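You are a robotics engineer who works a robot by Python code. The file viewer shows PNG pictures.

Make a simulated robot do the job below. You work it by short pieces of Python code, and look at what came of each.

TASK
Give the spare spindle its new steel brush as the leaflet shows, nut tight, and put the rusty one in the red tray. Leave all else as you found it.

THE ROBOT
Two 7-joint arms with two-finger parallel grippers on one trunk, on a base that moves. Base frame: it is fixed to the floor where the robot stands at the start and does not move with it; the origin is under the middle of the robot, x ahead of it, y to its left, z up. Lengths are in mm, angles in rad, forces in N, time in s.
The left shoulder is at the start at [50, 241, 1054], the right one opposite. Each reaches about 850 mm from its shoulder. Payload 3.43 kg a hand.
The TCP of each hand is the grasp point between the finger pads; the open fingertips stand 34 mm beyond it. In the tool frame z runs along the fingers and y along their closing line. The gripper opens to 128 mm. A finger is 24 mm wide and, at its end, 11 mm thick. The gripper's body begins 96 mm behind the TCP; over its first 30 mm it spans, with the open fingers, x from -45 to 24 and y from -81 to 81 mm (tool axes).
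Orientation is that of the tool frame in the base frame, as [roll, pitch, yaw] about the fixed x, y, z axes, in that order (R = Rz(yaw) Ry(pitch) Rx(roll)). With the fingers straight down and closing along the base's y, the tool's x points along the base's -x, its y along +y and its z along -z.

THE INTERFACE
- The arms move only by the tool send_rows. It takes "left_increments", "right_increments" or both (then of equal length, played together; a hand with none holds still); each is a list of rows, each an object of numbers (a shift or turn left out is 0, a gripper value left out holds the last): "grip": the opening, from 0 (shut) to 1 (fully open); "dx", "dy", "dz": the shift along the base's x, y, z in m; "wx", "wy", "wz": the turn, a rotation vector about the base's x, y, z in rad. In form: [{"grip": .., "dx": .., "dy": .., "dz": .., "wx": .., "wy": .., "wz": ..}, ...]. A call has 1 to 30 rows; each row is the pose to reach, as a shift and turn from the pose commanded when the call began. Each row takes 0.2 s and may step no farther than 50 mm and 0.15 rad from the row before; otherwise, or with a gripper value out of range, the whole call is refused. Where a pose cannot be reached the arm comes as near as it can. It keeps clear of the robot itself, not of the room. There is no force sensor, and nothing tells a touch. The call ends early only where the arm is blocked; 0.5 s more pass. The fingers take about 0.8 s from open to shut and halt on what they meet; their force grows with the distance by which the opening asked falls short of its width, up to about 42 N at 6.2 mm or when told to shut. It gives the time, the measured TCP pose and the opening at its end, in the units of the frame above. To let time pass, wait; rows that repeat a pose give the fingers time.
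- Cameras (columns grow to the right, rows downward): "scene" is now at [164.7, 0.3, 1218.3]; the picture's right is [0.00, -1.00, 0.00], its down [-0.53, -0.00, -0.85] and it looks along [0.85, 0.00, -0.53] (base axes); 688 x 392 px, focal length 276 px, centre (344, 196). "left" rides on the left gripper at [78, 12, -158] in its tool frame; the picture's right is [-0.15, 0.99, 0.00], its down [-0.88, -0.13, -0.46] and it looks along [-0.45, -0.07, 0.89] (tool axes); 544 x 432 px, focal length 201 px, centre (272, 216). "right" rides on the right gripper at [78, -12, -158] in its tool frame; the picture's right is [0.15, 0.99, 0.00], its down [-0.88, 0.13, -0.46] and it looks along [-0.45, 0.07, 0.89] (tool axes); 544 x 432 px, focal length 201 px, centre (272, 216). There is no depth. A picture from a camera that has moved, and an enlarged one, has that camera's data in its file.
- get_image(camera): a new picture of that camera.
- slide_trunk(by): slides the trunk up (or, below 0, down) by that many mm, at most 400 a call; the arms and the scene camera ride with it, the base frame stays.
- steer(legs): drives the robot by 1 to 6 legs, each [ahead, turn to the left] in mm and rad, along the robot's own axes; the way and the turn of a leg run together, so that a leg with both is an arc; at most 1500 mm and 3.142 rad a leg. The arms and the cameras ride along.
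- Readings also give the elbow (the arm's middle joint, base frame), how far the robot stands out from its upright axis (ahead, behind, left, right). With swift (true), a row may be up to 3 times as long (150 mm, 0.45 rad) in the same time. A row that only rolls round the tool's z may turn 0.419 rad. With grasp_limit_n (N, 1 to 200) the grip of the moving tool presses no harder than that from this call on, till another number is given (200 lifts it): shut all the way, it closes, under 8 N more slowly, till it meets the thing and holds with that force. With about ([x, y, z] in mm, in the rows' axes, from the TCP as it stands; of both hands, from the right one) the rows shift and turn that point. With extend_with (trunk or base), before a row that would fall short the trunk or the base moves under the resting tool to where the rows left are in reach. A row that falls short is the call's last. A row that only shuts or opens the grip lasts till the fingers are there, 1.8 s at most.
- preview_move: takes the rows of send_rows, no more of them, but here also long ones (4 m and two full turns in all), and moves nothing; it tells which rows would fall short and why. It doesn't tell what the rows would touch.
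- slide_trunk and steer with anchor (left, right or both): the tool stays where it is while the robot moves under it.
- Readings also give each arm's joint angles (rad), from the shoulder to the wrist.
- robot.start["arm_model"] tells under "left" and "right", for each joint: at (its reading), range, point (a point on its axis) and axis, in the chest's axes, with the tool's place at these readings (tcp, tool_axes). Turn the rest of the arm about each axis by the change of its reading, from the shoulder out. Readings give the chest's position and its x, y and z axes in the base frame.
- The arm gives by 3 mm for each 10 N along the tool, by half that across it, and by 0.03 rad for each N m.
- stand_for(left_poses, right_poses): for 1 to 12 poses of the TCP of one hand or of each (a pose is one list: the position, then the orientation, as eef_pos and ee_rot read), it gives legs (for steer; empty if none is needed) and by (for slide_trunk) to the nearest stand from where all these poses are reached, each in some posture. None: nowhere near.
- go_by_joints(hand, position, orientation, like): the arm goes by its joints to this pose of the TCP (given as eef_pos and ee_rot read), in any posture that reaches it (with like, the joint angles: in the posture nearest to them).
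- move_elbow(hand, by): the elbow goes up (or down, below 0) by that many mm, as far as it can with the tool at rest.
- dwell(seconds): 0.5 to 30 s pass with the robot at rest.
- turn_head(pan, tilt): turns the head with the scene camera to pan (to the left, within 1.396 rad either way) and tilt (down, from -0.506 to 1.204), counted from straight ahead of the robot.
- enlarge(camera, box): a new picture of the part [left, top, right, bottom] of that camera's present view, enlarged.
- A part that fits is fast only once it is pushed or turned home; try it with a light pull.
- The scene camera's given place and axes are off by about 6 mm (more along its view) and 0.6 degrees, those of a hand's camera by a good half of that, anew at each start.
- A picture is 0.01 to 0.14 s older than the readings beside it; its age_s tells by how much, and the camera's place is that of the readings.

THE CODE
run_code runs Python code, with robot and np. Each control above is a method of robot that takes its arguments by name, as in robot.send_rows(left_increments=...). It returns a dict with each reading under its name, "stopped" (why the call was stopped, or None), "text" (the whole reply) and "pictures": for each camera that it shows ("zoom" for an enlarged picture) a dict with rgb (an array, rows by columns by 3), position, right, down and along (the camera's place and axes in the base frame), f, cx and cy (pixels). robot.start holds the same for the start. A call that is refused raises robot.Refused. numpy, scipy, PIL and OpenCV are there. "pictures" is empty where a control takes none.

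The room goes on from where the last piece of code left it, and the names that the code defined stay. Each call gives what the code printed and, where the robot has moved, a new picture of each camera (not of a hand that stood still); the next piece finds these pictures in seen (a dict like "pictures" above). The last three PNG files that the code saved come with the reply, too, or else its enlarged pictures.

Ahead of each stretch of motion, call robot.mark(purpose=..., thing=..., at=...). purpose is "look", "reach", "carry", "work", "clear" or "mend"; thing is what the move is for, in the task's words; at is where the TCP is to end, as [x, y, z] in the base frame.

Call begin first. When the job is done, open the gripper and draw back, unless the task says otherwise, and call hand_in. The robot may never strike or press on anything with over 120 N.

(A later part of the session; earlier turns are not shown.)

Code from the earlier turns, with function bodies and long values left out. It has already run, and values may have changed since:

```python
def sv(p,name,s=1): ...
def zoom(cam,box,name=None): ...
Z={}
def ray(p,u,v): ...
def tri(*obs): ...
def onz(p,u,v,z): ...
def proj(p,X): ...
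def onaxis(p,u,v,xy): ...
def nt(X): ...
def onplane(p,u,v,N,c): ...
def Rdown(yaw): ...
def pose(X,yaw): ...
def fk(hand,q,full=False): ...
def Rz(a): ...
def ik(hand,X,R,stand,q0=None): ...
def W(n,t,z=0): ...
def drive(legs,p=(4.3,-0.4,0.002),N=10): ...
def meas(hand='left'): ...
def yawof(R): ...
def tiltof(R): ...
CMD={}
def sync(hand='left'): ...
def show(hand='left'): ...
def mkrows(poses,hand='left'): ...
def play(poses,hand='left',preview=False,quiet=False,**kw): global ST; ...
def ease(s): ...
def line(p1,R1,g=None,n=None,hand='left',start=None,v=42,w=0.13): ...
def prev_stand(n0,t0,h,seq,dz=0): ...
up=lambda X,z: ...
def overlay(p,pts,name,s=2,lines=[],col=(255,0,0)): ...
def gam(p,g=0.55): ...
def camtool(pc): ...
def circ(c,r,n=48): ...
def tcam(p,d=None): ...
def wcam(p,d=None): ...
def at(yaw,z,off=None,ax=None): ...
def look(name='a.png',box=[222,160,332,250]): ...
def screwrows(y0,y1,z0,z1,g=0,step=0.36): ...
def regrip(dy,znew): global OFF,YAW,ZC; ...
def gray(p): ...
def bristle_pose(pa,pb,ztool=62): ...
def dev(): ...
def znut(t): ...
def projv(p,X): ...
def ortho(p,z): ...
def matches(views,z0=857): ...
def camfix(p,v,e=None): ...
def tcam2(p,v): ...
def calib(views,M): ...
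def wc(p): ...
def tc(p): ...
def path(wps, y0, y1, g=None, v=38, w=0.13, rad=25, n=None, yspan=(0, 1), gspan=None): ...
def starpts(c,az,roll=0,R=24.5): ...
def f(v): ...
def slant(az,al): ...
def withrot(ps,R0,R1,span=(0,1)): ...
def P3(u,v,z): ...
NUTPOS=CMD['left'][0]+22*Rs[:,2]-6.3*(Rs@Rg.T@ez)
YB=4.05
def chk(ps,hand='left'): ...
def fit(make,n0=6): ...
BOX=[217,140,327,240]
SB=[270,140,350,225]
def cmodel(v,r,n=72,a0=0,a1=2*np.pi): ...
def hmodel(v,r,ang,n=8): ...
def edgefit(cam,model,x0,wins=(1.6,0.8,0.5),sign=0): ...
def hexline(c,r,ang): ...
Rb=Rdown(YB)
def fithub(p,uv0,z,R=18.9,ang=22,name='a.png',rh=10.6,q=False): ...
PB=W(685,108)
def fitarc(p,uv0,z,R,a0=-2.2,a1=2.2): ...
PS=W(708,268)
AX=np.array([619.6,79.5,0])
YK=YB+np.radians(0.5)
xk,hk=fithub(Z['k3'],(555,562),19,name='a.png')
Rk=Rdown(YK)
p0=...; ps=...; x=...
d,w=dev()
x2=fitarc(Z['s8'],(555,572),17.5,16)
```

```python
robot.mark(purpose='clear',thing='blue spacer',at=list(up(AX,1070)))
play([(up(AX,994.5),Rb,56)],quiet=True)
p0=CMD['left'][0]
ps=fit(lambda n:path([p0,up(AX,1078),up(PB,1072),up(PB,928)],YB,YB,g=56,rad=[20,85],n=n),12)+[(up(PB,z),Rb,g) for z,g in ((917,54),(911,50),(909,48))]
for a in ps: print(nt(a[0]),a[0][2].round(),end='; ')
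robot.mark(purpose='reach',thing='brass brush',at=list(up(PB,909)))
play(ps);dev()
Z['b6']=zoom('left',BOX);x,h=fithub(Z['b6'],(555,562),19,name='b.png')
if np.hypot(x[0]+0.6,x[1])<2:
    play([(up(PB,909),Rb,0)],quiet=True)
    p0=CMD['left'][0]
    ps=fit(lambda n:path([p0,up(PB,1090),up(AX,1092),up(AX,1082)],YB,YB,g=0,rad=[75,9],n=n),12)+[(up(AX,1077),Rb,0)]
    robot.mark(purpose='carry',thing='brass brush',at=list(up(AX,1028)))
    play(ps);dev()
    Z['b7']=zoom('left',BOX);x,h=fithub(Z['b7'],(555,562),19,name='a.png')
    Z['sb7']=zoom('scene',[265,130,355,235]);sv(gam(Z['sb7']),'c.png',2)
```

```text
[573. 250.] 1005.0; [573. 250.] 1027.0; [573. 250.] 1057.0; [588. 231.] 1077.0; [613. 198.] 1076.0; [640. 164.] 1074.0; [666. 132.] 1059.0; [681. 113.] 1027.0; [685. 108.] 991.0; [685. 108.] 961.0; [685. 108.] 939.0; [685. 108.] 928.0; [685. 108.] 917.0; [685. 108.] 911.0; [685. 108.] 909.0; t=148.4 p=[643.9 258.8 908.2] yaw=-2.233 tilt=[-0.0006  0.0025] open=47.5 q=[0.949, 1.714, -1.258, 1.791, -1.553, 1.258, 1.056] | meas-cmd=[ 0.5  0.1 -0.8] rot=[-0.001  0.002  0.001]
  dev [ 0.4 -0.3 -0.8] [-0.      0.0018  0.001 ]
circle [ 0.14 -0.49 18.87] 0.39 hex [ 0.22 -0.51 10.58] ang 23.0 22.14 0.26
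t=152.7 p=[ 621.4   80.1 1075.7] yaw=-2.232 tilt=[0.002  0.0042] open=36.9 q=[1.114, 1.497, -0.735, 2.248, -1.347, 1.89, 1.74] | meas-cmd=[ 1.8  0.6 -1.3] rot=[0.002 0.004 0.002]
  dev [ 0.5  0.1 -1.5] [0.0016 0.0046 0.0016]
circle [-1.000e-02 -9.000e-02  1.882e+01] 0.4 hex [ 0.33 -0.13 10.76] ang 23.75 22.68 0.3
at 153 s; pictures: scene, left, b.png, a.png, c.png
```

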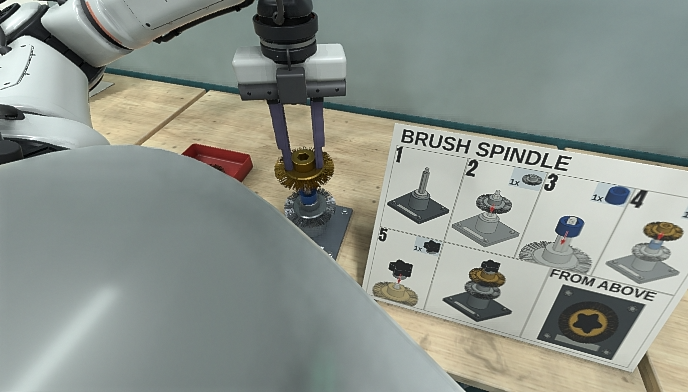

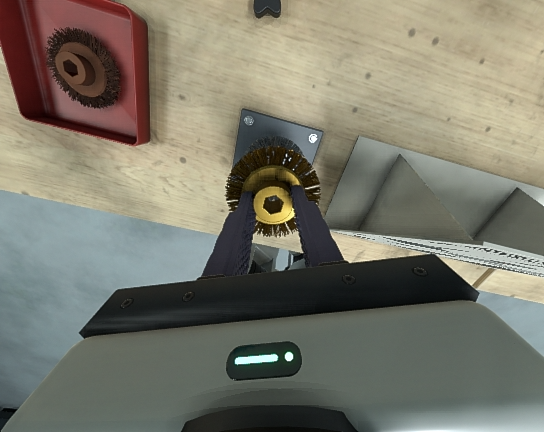

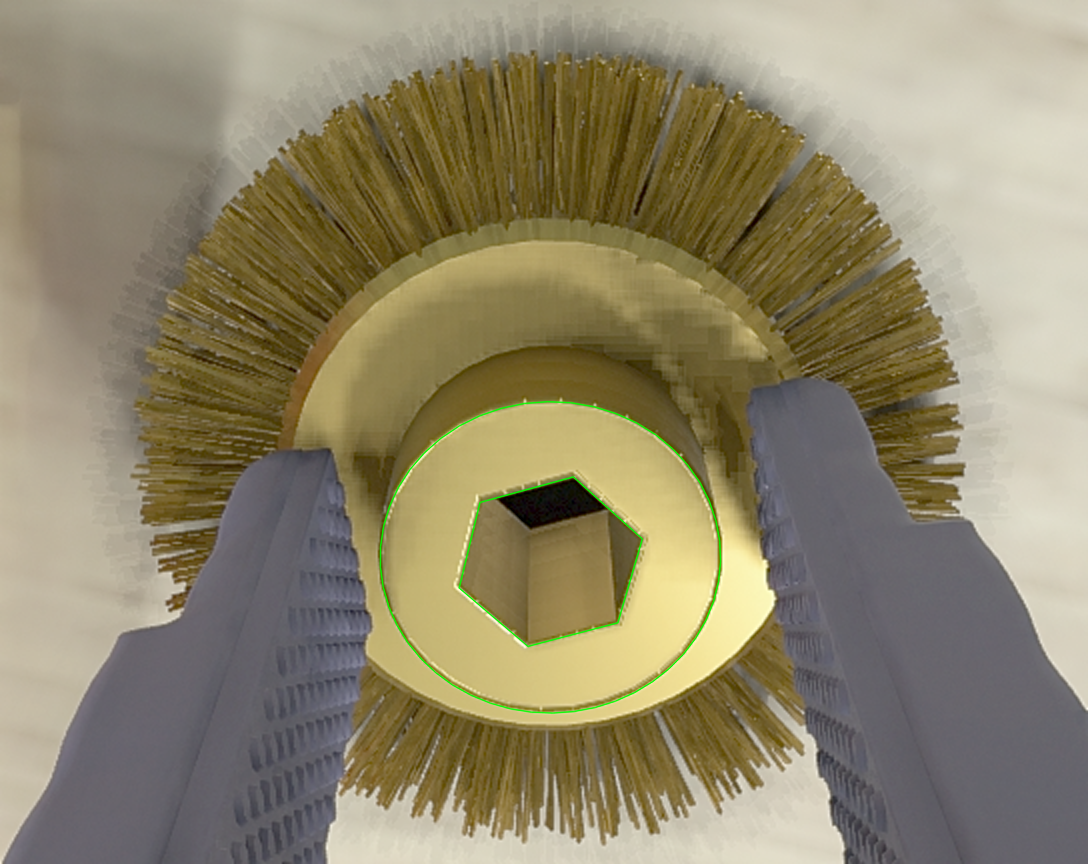

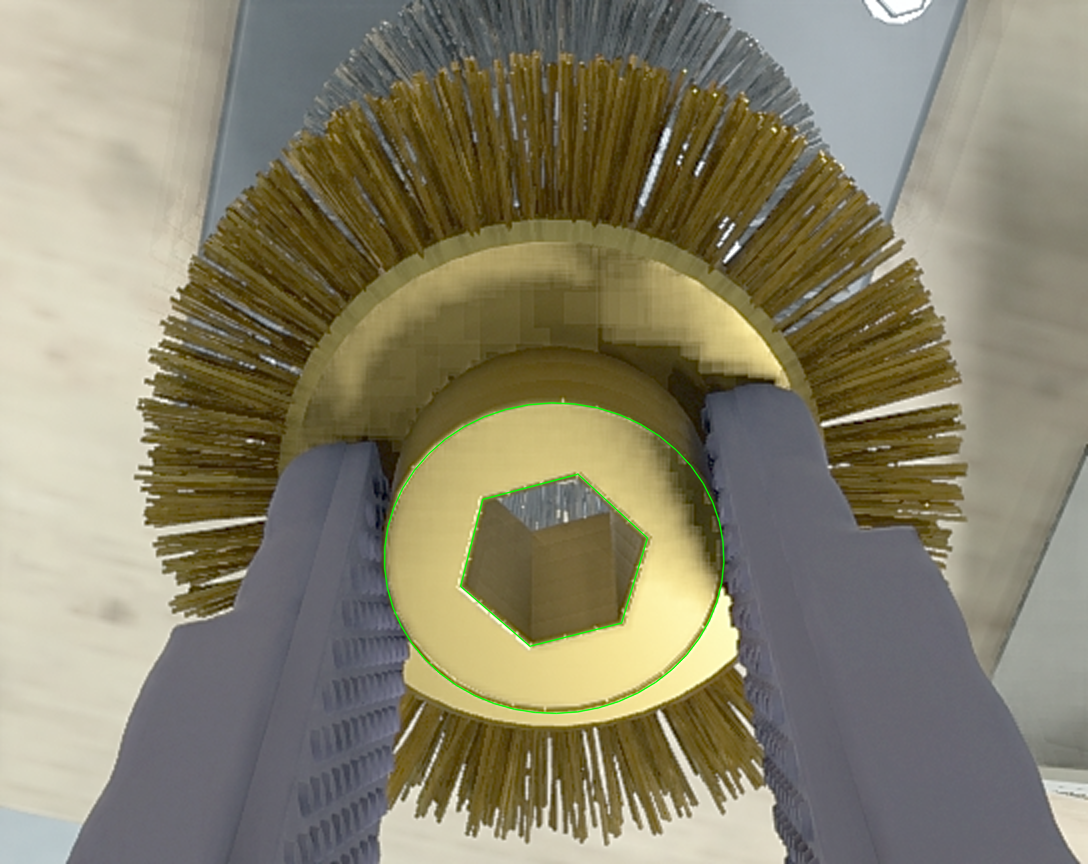

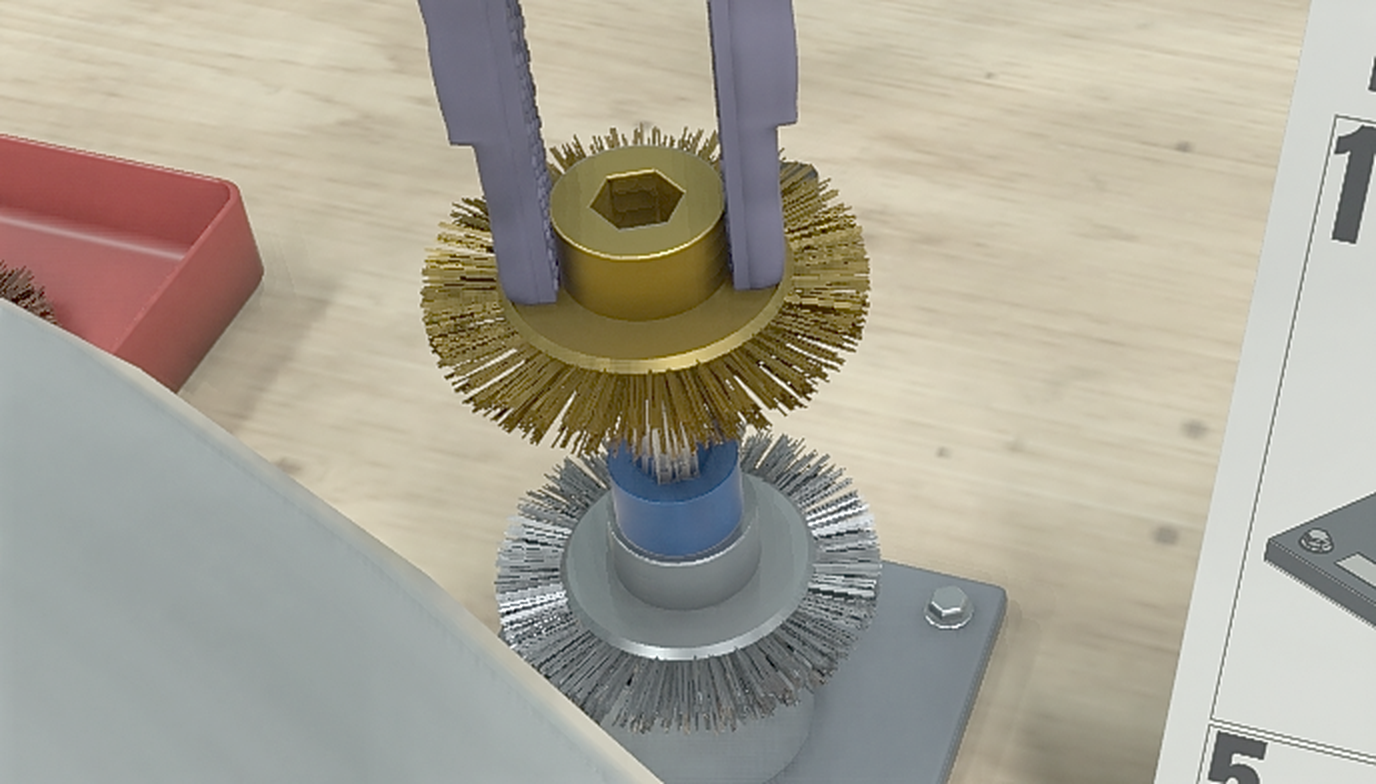

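```python
A2=AX+Rb@np.array([-0.6,0,0])
play([(up(A2,z),Rb,0) for z in (1070,1063,1058,1054,1050,1047)]);d,w=dev()
Z['b8']=zoom('left',BOX);x2,h2=fithub(Z['b8'],(555,556),19,name=None)
if d[2]<2 and abs(x2[0]-x[0])<0.7:
    play([(up(A2,z),Rb,0) for z in (1041,1034,1029,1026.5)]);dev()
Z['b9']=zoom('left',BOX);fithub(Z['b9'],(555,556),19,name='a.png')
Z['sb9']=zoom('scene',SB);sv(gam(Z['sb9']),'b.png',2)
```

```text
t=154.2 p=[ 619.6   78.3 1047. ] yaw=-2.233 tilt=[0.0034 0.0044] open=36.9 q=[1.045, 1.534, -0.784, 2.279, -1.41, 1.785, 1.723] | meas-cmd=[ 0.4 -0.7  0. ] rot=[0.003 0.004 0.001]
  dev [0.3 0.  0.3] [0.0026 0.0049 0.0009]
circle [ 1.000e-02 -4.000e-02  1.879e+01] 0.47 hex [ 0.13 -0.18 10.57] ang 22.25 21.8 0.32
t=155.2 p=[ 620.8   78.6 1029.5] yaw=-2.231 tilt=[0.003  0.0022] open=36.9 q=[1.002, 1.553, -0.815, 2.292, -1.452, 1.721, 1.712] | meas-cmd=[ 1.6 -0.4  3. ] rot=[0.003 0.002 0.003]
  dev [ 0.4 -0.2  2.6] [0.0019 0.0018 0.0021]
circle [-0.   -0.06 18.79] 0.5 hex [ 0.32 -0.18 10.66] ang 22.5 22.68 0.34
at 155 s; pictures: scene, left, a.png, b.png
```

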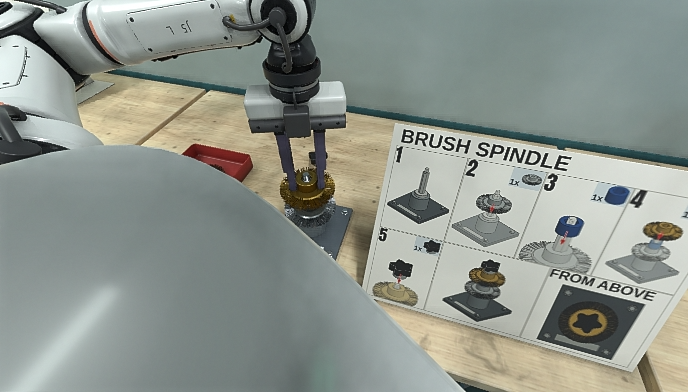

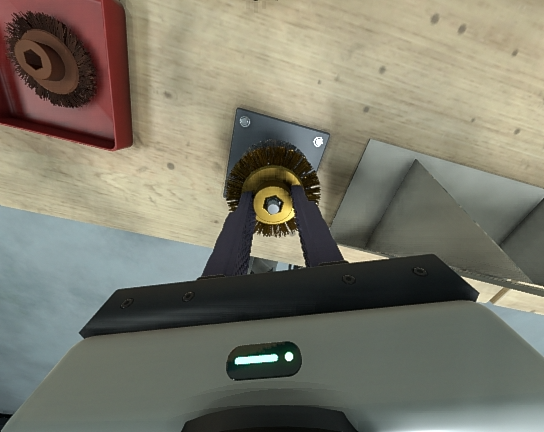

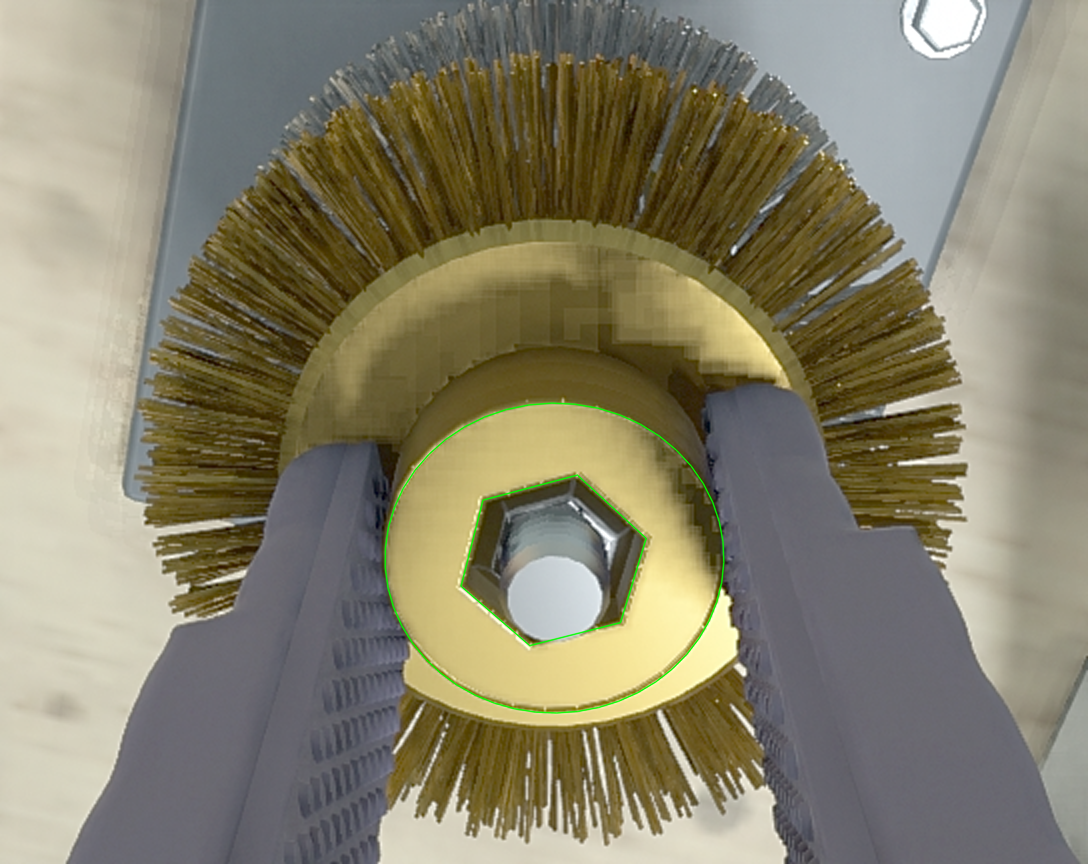

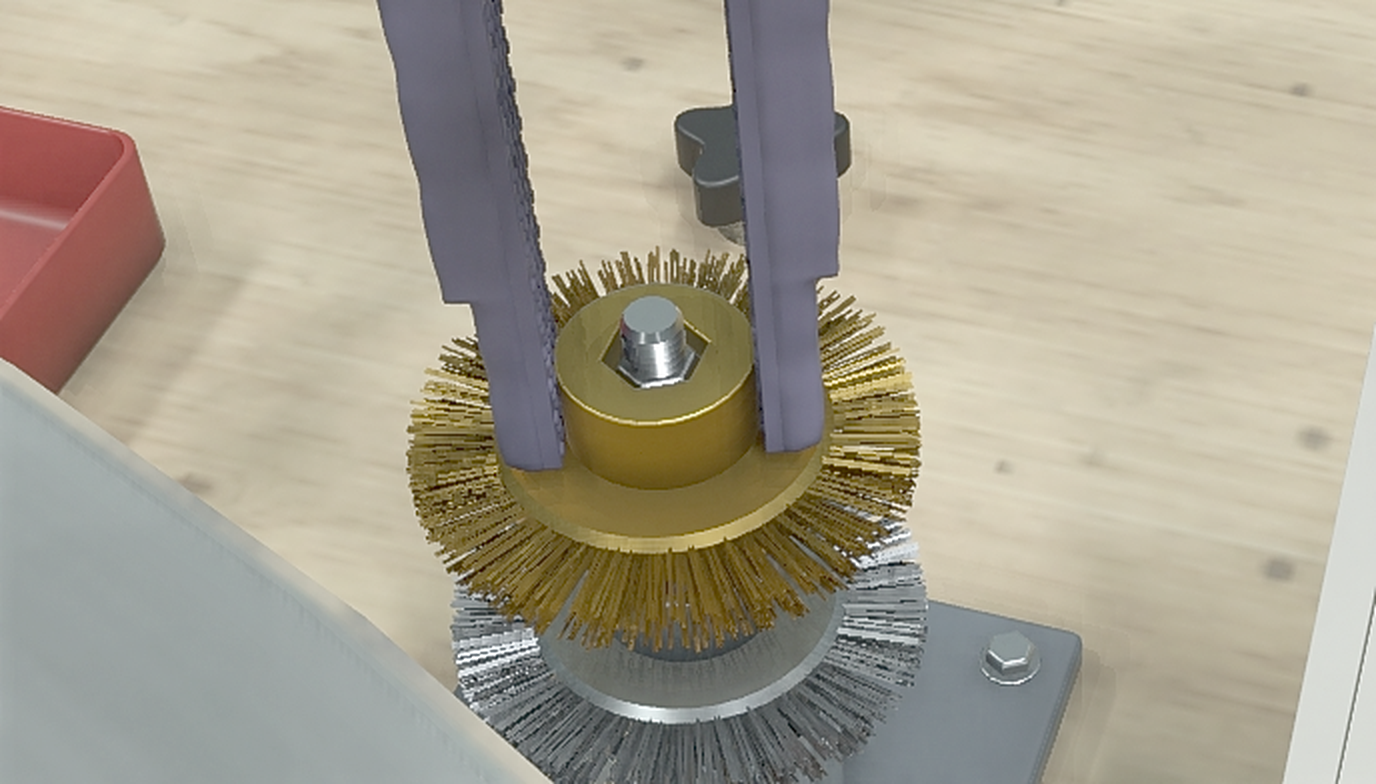

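```python
robot.mark(purpose='clear',thing='brass brush',at=list(up(AX,1075)))
play([(up(A2,1028.5),Rb,60)],quiet=True)
p0=CMD['left'][0];YU=5.182
ps=fit(lambda n:path([p0,up(A2,1080),up(NUTPOS,1060),up(NUTPOS,932)],YB,YU,g=68,rad=[18,90],n=n,yspan=(0.05,0.95)),12)
for a in ps: print(nt(a[0]),a[0][2].round(),end='; ')
play(ps,preview=True)
robot.mark(purpose='reach',thing='nut',at=list(up(NUTPOS,901)))
play(ps);dev()
Z['u1']=look('a.png',[217,135,327,235])
```

```text
[572. 250.] 1038.0; [572. 250.] 1056.0; [581. 248.] 1078.0; [611. 240.] 1076.0; [645. 231.] 1073.0; [682. 221.] 1069.0; [719. 212.] 1063.0; [751. 203.] 1045.0; [770. 198.] 1016.0; [777. 196.] 985.0; [778. 196.] 959.0; [778. 196.] 941.0; [778. 196.] 932.0; every row is in reach
t=159.1 p=[769.3 229.6 931.1] yaw=-1.103 tilt=[0.0006 0.0032] open=68.1 q=[0.946, 1.267, -0.922, 1.417, -1.751, 1.592, 2.189] | meas-cmd=[ 1.1 -0.8 -0.9] rot=[ 0.001  0.003 -0.001]
  dev [ 0.8 -0.8 -0.6] [ 0.0007  0.0022 -0.0011]
cam-cmd [ 0.5 -0.8 -0.3] [ 0.0007  0.0011 -0.0008]
at 159 s; pictures: scene, left, a.png
```

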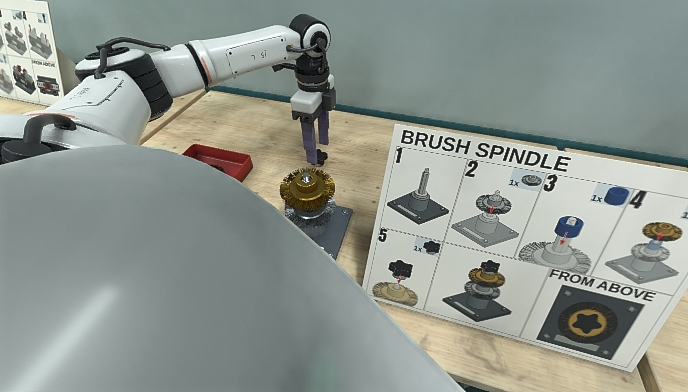

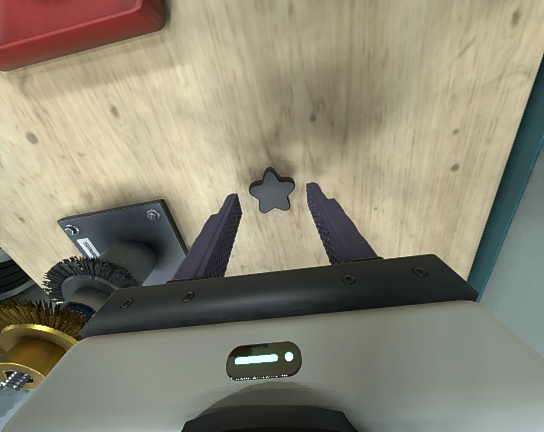

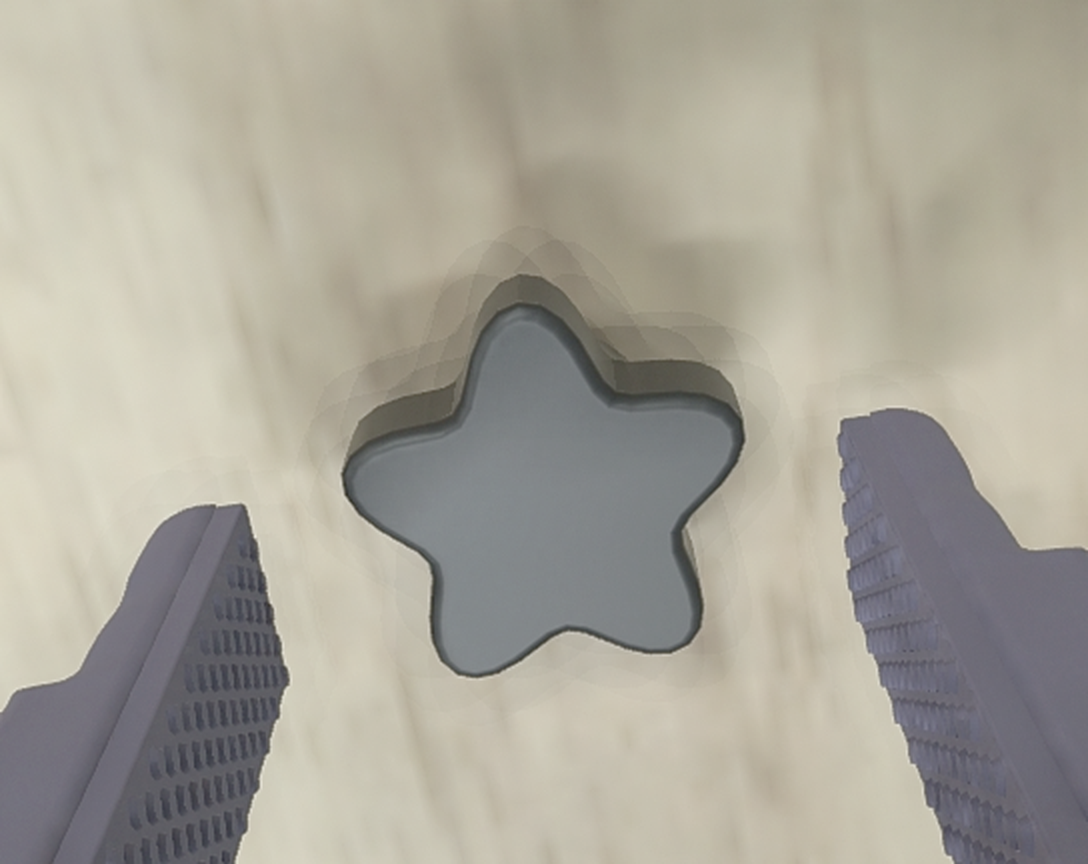

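```python
def smodel(v,z,sh,n=150):
    t=np.linspace(0,2*np.pi,n,endpoint=False);r=sum(a*np.cos(5*k*t) for k,a in enumerate(sh));dr=sum(-5*k*a*np.sin(5*k*t) for k,a in enumerate(sh))
    a=t+v[2];er=np.stack([np.cos(a),np.sin(a),0*a],1);et=np.stack([-np.sin(a),np.cos(a),0*a],1)
    N=er*r[:,None]-et*dr[:,None];return np.array([v[0],v[1],z])+er*r[:,None],N/np.linalg.norm(N,axis=1)[:,None]
c=tc(Z['u1']);zt=44.8
tips=np.array([(525,304),(743,428),(688,645),(458,673),(343,478)])/2
P=np.array([onz(c,u,v,zt) for u,v in tips]);c0=P.mean(0);print(c0,np.linalg.norm(P-c0,axis=1).round(1),(np.degrees(np.arctan2(*(P-c0)[:,1::-1].T)+np.pi/5)%72-36).round(1))
x,e=edgefit(c,lambda v:smodel(v,zt,v[3:]),[c0[0],c0[1],0,20.3,5,0,0],wins=(1.5,1.0,0.6,0.5));print(x.round(2),e);SH=x[3:]
def fitstar(p,z,a0,c0=(0,0),name=None):
    c=tc(p);x,e=edgefit(c,lambda v:smodel(v,z,SH),[c0[0],c0[1],a0],wins=(2.0,1.2,0.7,0.5));print('star',x[:2].round(2),round(np.degrees(x[2]),1),round(e,2))
    if name: P=smodel(x,z,SH)[0];overlay(gam(c),[],name,lines=[list(P)+[P[0]]])
    return x
xu=fitstar(Z['u1'],zt,0,c0,'a.png')
for k,a,y in [('n3',18,-1.8),('n4',18,-1.8),('n6',-18,1.8),('n9',18,-1.8),('n10',-18,1.8)]: fitstar(Z[k],14,np.radians(a),(0,y),'b.png')
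```

```text
[1.54084008e+00 2.14839415e-02 4.48000000e+01] [26.  25.5 25.5 25.4 25.9] [1.5 1.7 0.7 0.8 0. ]
[ 1.900e+00 -1.500e-01  1.000e-02  2.133e+01  4.400e+00  4.000e-02
  0.000e+00] 0.10097849514856802
star [ 1.91 -0.16] 0.3 0.1
star [-1.73 -1.64] 18.1 0.49
star [-1.46 -1.67] 18.0 0.19
star [-0.31  1.5 ] -18.1 0.14
star [-0.85 -1.7 ] 18.0 0.44
star [-0.27  1.46] -18.0 0.28
at 159 s; pictures: a.png, b.png
```

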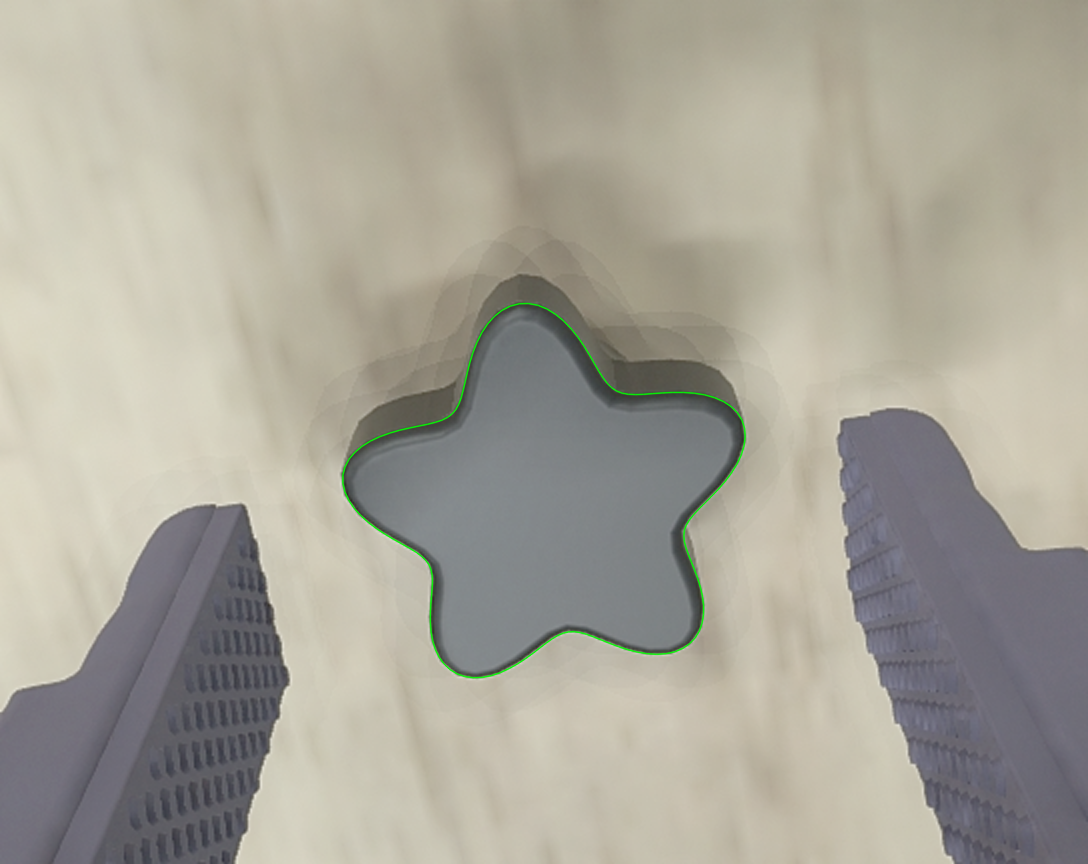

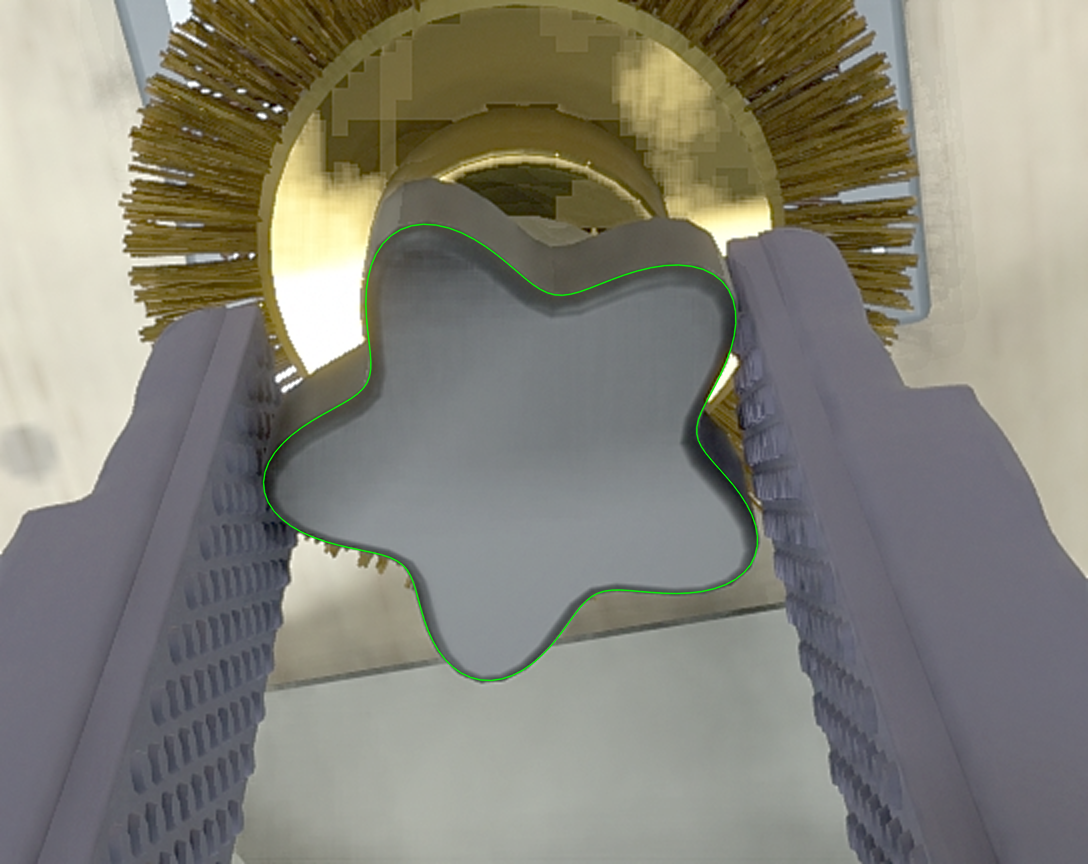

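```python
NP=up(NUTPOS,0)+Rdown(YU)@np.array([2.4,-0.1,0]);YU-=0.005;Ru=Rdown(YU)
play(line(up(NP,901.3),Ru,g=60,n=4)+[(up(NP,901.3),Ru,60),(up(NP,901.3),Ru,0)],grasp_limit_n=26);dev()
Z['u2']=zoom('left',[222,160,332,250]);xu=fitstar(Z['u2'],14,0,(-0.5,0))
robot.mark(purpose='carry',thing='nut',at=list(up(AX,1063)))
play([(up(NP,z),Ru,0) for z in (904,911,918)]);dev()
Z['u3']=zoom('left',[222,160,332,250]);xu3=fitstar(Z['u3'],14,0,(-0.5,0),'a.png')
```

```text
t=161.2 p=[767.  232.1 901.4] yaw=-1.103 tilt=[0.0006 0.0032] open=48.8 q=[0.89, 1.258, -0.939, 1.395, -1.759, 1.517, 2.176] | meas-cmd=[ 0.  -0.4  0.1] rot=[0.001 0.003 0.004]
  dev [-0.  -0.2  0.3] [0.0001 0.002  0.004 ]
star [-1.13 -0.06] 0.3 0.22
t=162.2 p=[766.8 232.2 918.3] yaw=-1.103 tilt=[0.0006 0.0032] open=48.8 q=[0.916, 1.269, -0.925, 1.41, -1.752, 1.559, 2.182] | meas-cmd=[-0.2 -0.3  0.3] rot=[0.001 0.003 0.004]
  dev [-0.2  0.2  0.8] [0.0005 0.0023 0.0042]
star [-1.14 -0.05] 0.3 0.22
at 162 s; pictures: scene, left, a.png
```

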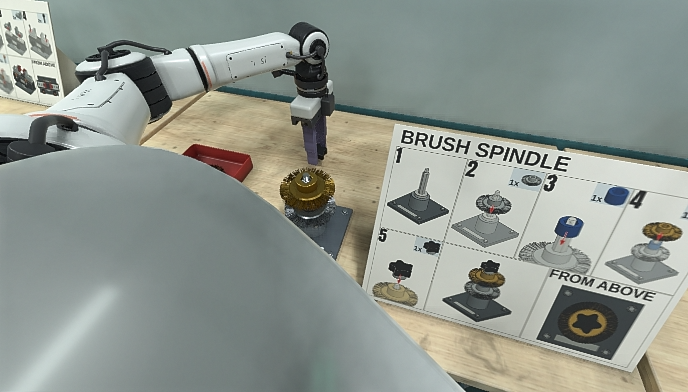

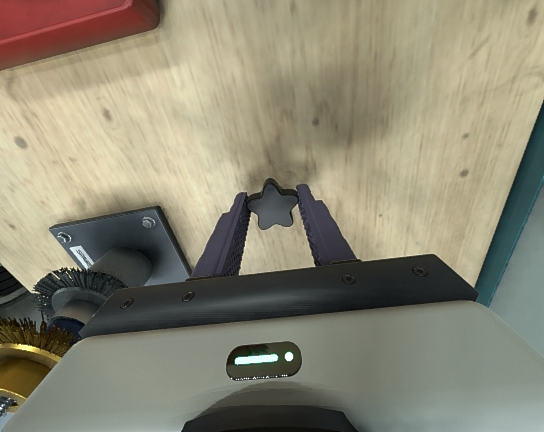

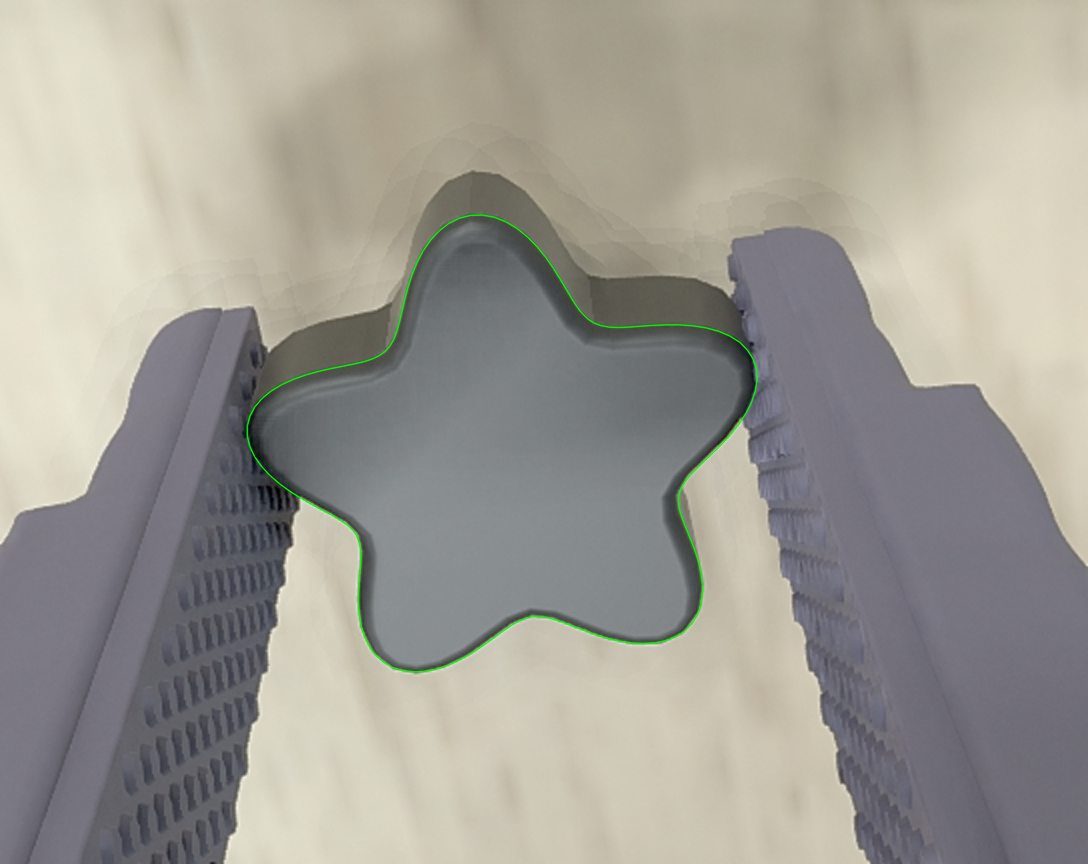

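```python
AX=np.array([620.0,79.6,0]);OFF=np.array([-0.5,0,0]);YAW=YU
p0=CMD['left'][0];pe=at(YAW,1068)[0]
ps=fit(lambda n:path([p0,up(NP,1078),up(pe,1084),up(pe,1073)],YU,YU,g=0,rad=[85,10],n=n),14)+[(pe,Ru,0)]
for a in ps: print(nt(a[0]),a[0][2].round(),end='; ')
play(ps,preview=True)
play(ps);dev()
Z['u4']=zoom('left',[222,150,332,250]);xu4=fitstar(Z['u4'],14,0,(-1,0),'a.png')
def flange(p,z,name=None):
    c=tc(p);x,e=edgefit(c,lambda v:cmodel([v[0],v[1],z],v[2],60,-1.3,1.3),[-0.5,0,30.0],wins=(1.8,0.8,0.5));print('flange',x.round(2),round(e,2))
    x2,e=edgefit(c,lambda v:cmodel([v[0],v[1],z-18.5],v[2],40,-0.8,0.8),[x[0],x[1],18.9],wins=(1.0,0.6));print('  hub',x2.round(2),round(e,2))
    if name: overlay(gam(c),[],name,lines=[circ([x[0],x[1],z],x[2])])
flange(Z['u4'],1068-990.5,'b.png')
Z['su4']=zoom('scene',[280,155,335,205]);sv(gam(Z['su4']),'c.png',2)
```

```text
[778. 194.] 926.0; [778. 194.] 942.0; [778. 194.] 964.0; [778. 194.] 992.0; [775. 195.] 1023.0; [761. 198.] 1053.0; [733. 206.] 1073.0; [700. 215.] 1080.0; [667. 224.] 1081.0; [637. 232.] 1082.0; [611. 239.] 1083.0; [589. 245.] 1084.0; [575. 249.] 1081.0; [573. 249.] 1073.0; [573. 249.] 1068.0; every row is in reach
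t=165.7 p=[ 620.3   80.  1067.6] yaw=-1.103 tilt=[0.0006 0.0032] open=48.8 q=[1.082, 1.522, -0.745, 2.26, -1.367, 1.848, 2.857] | meas-cmd=[ 0.5 -0.  -0.4] rot=[0.001 0.003 0.004]
  dev [ 0.5  0.1 -0.2] [0.0002 0.0026 0.0044]
star [-1.22 -0.06] 0.4 0.22
flange [-2.28  0.47 31.47] 0.18
  hub [-2.19  0.34 18.67] 0.15
at 166 s; pictures: scene, left, a.png, b.png, c.png
```

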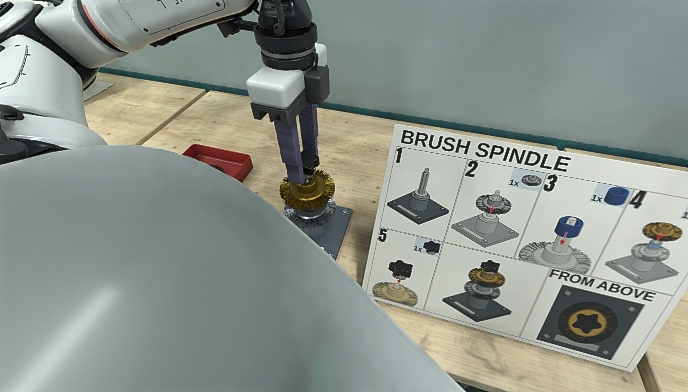

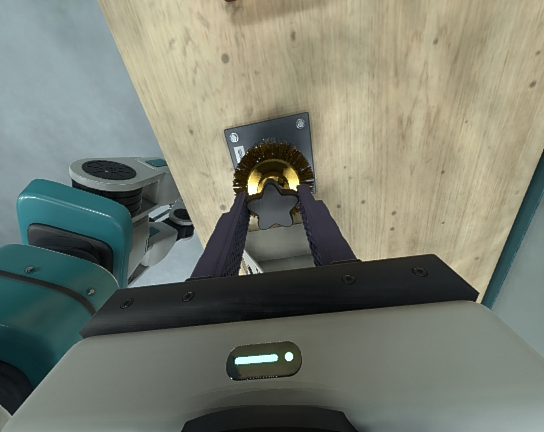

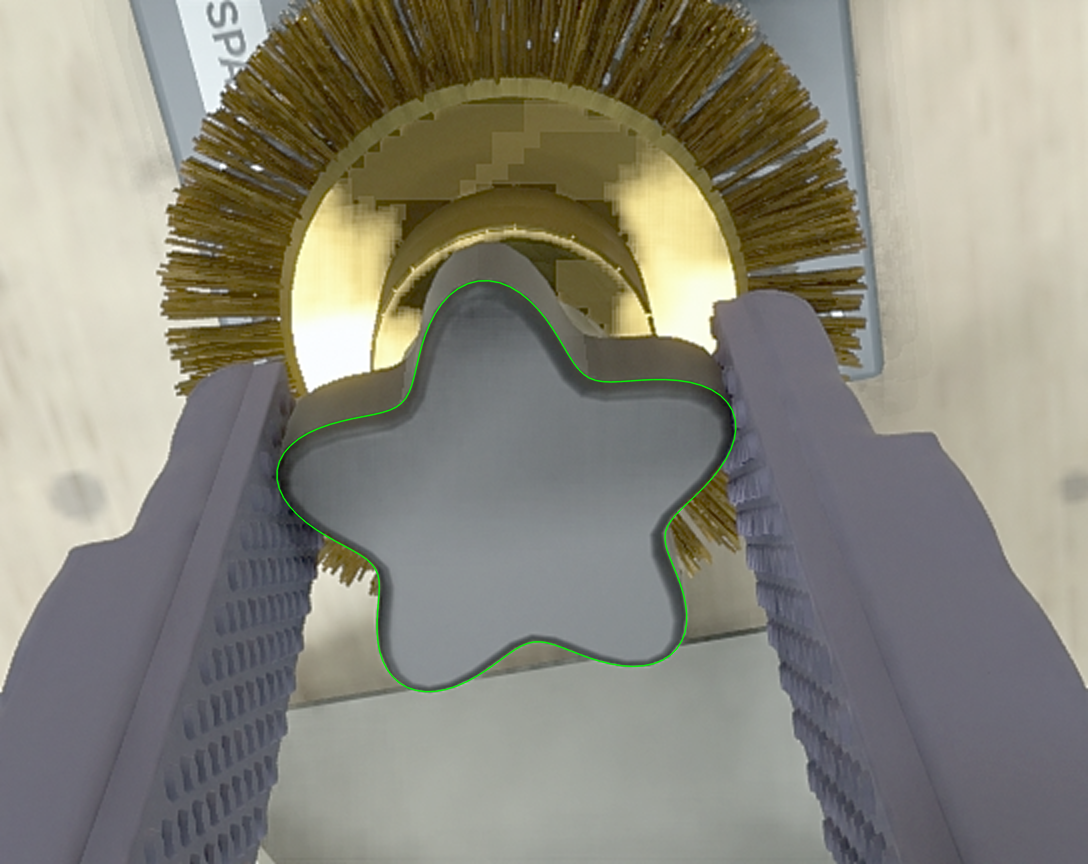

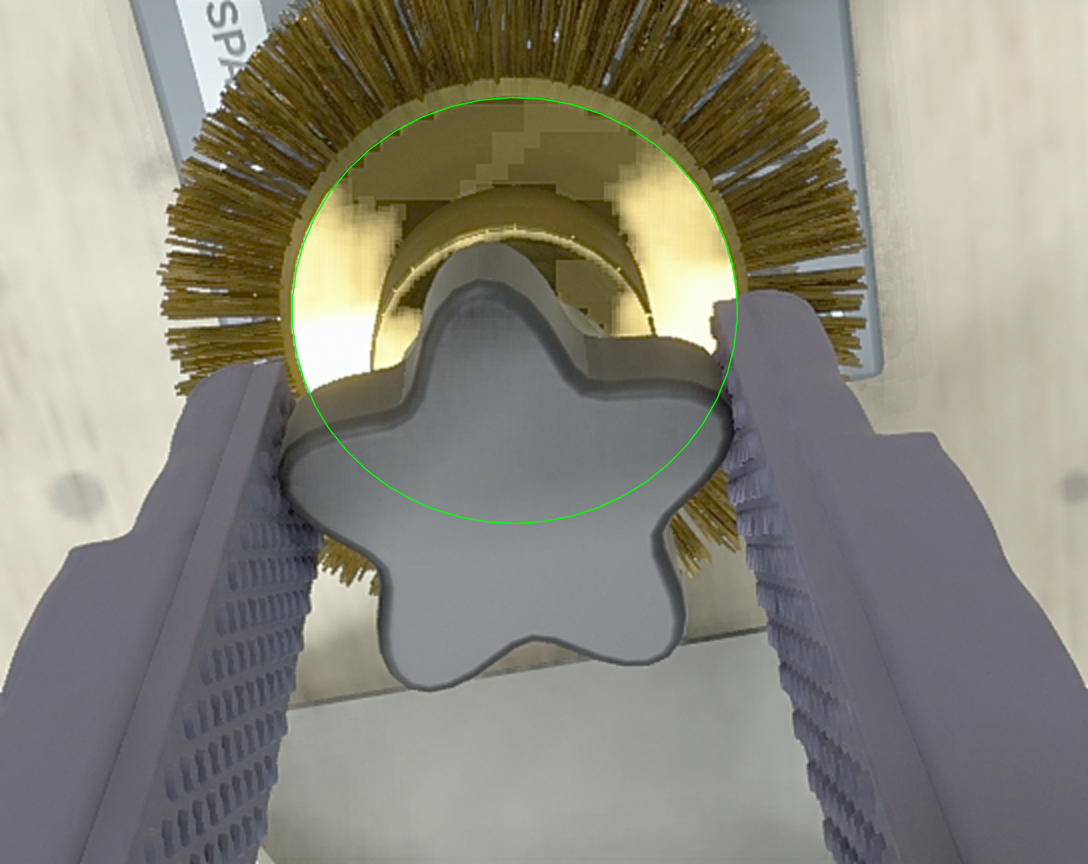

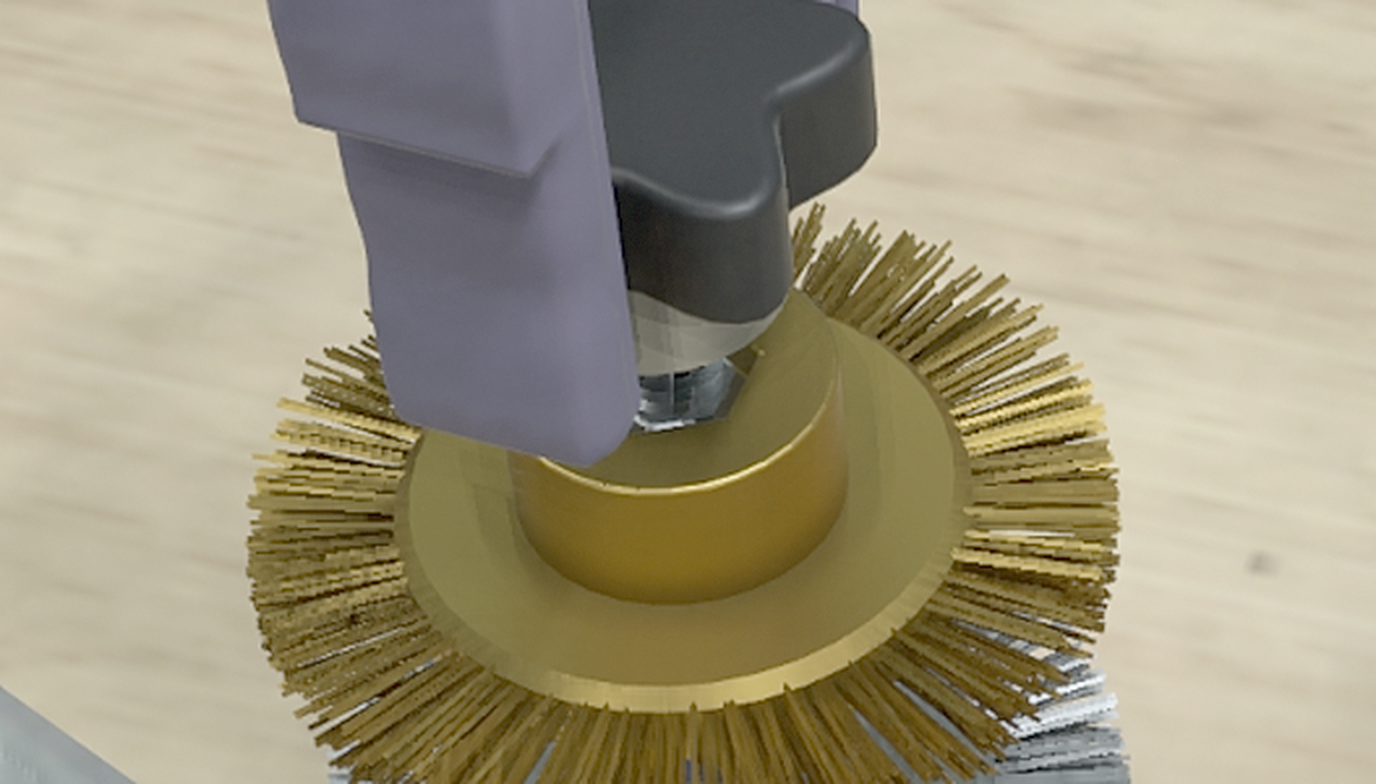

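```python
for k,a,y,zt in [('n3',18,-1.8,1052.4),('n4',18,-1.8,1053.8),('n6',-18,1.8,1055.4),('n9',18,-1.8,1060),('n10',-18,1.8,1064.7)]:
    print(k);fitstar(Z[k],14,np.radians(a),(0,y))
    c=tc(Z[k]);z=zt-990.5
    x,e=edgefit(c,lambda v:cmodel([v[0],v[1],z],v[2],60,-1.3,1.3),[-1.5,y,31.4],wins=(1.2,0.8,0.5));print(' flange',x.round(2),round(e,2))
```

```text
n3
star [-1.73 -1.64] 18.1 0.49
 flange [-1.93 -1.57 31.37] 0.12
n4
star [-1.46 -1.67] 18.0 0.19
 flange [-2.18 -1.57 31.5 ] 0.22
n6
star [-0.31  1.5 ] -18.1 0.14
 flange [-0.86  1.6  31.34] 0.15
n9
star [-0.85 -1.7 ] 18.0 0.44
 flange [-1.33 -1.46 31.45] 0.16
n10
star [-0.27  1.46] -18.0 0.28
 flange [-0.9   1.97 31.38] 0.16
at 166 s; pictures: none, as the robot has not moved
```

```python
AX=AX+Ru@np.array([-0.4,0.25,0]);print(AX)
play([(*at(YAW,z),0) for z in (1065.5,1063,1061,1059.5,1058.8)]);ZC=1058.8;dev()
Z['u5']=zoom('left',[222,150,332,250]);xu5=fitstar(Z['u5'],14,0,(-1,0),'a.png')
Z['su5']=zoom('scene',[280,155,335,205]);sv(gam(Z['su5']),'b.png',2)
```

```text
[6.20402729e+02 7.93544204e+01 3.06161700e-17]
t=166.7 p=[ 619.7   80.1 1061.1] yaw=-1.101 tilt=[0.0011 0.0023] open=48.8 q=[1.068, 1.524, -0.754, 2.262, -1.382, 1.829, 2.854] | meas-cmd=[-0.5  0.3  2.3] rot=[0.001 0.002 0.006]
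  dev [-0.1  0.3  2.7] [0.0006 0.0015 0.006 ]
star [-1.19 -0.06] 0.4 0.17
at 167 s; pictures: scene, left, a.png, b.png
```

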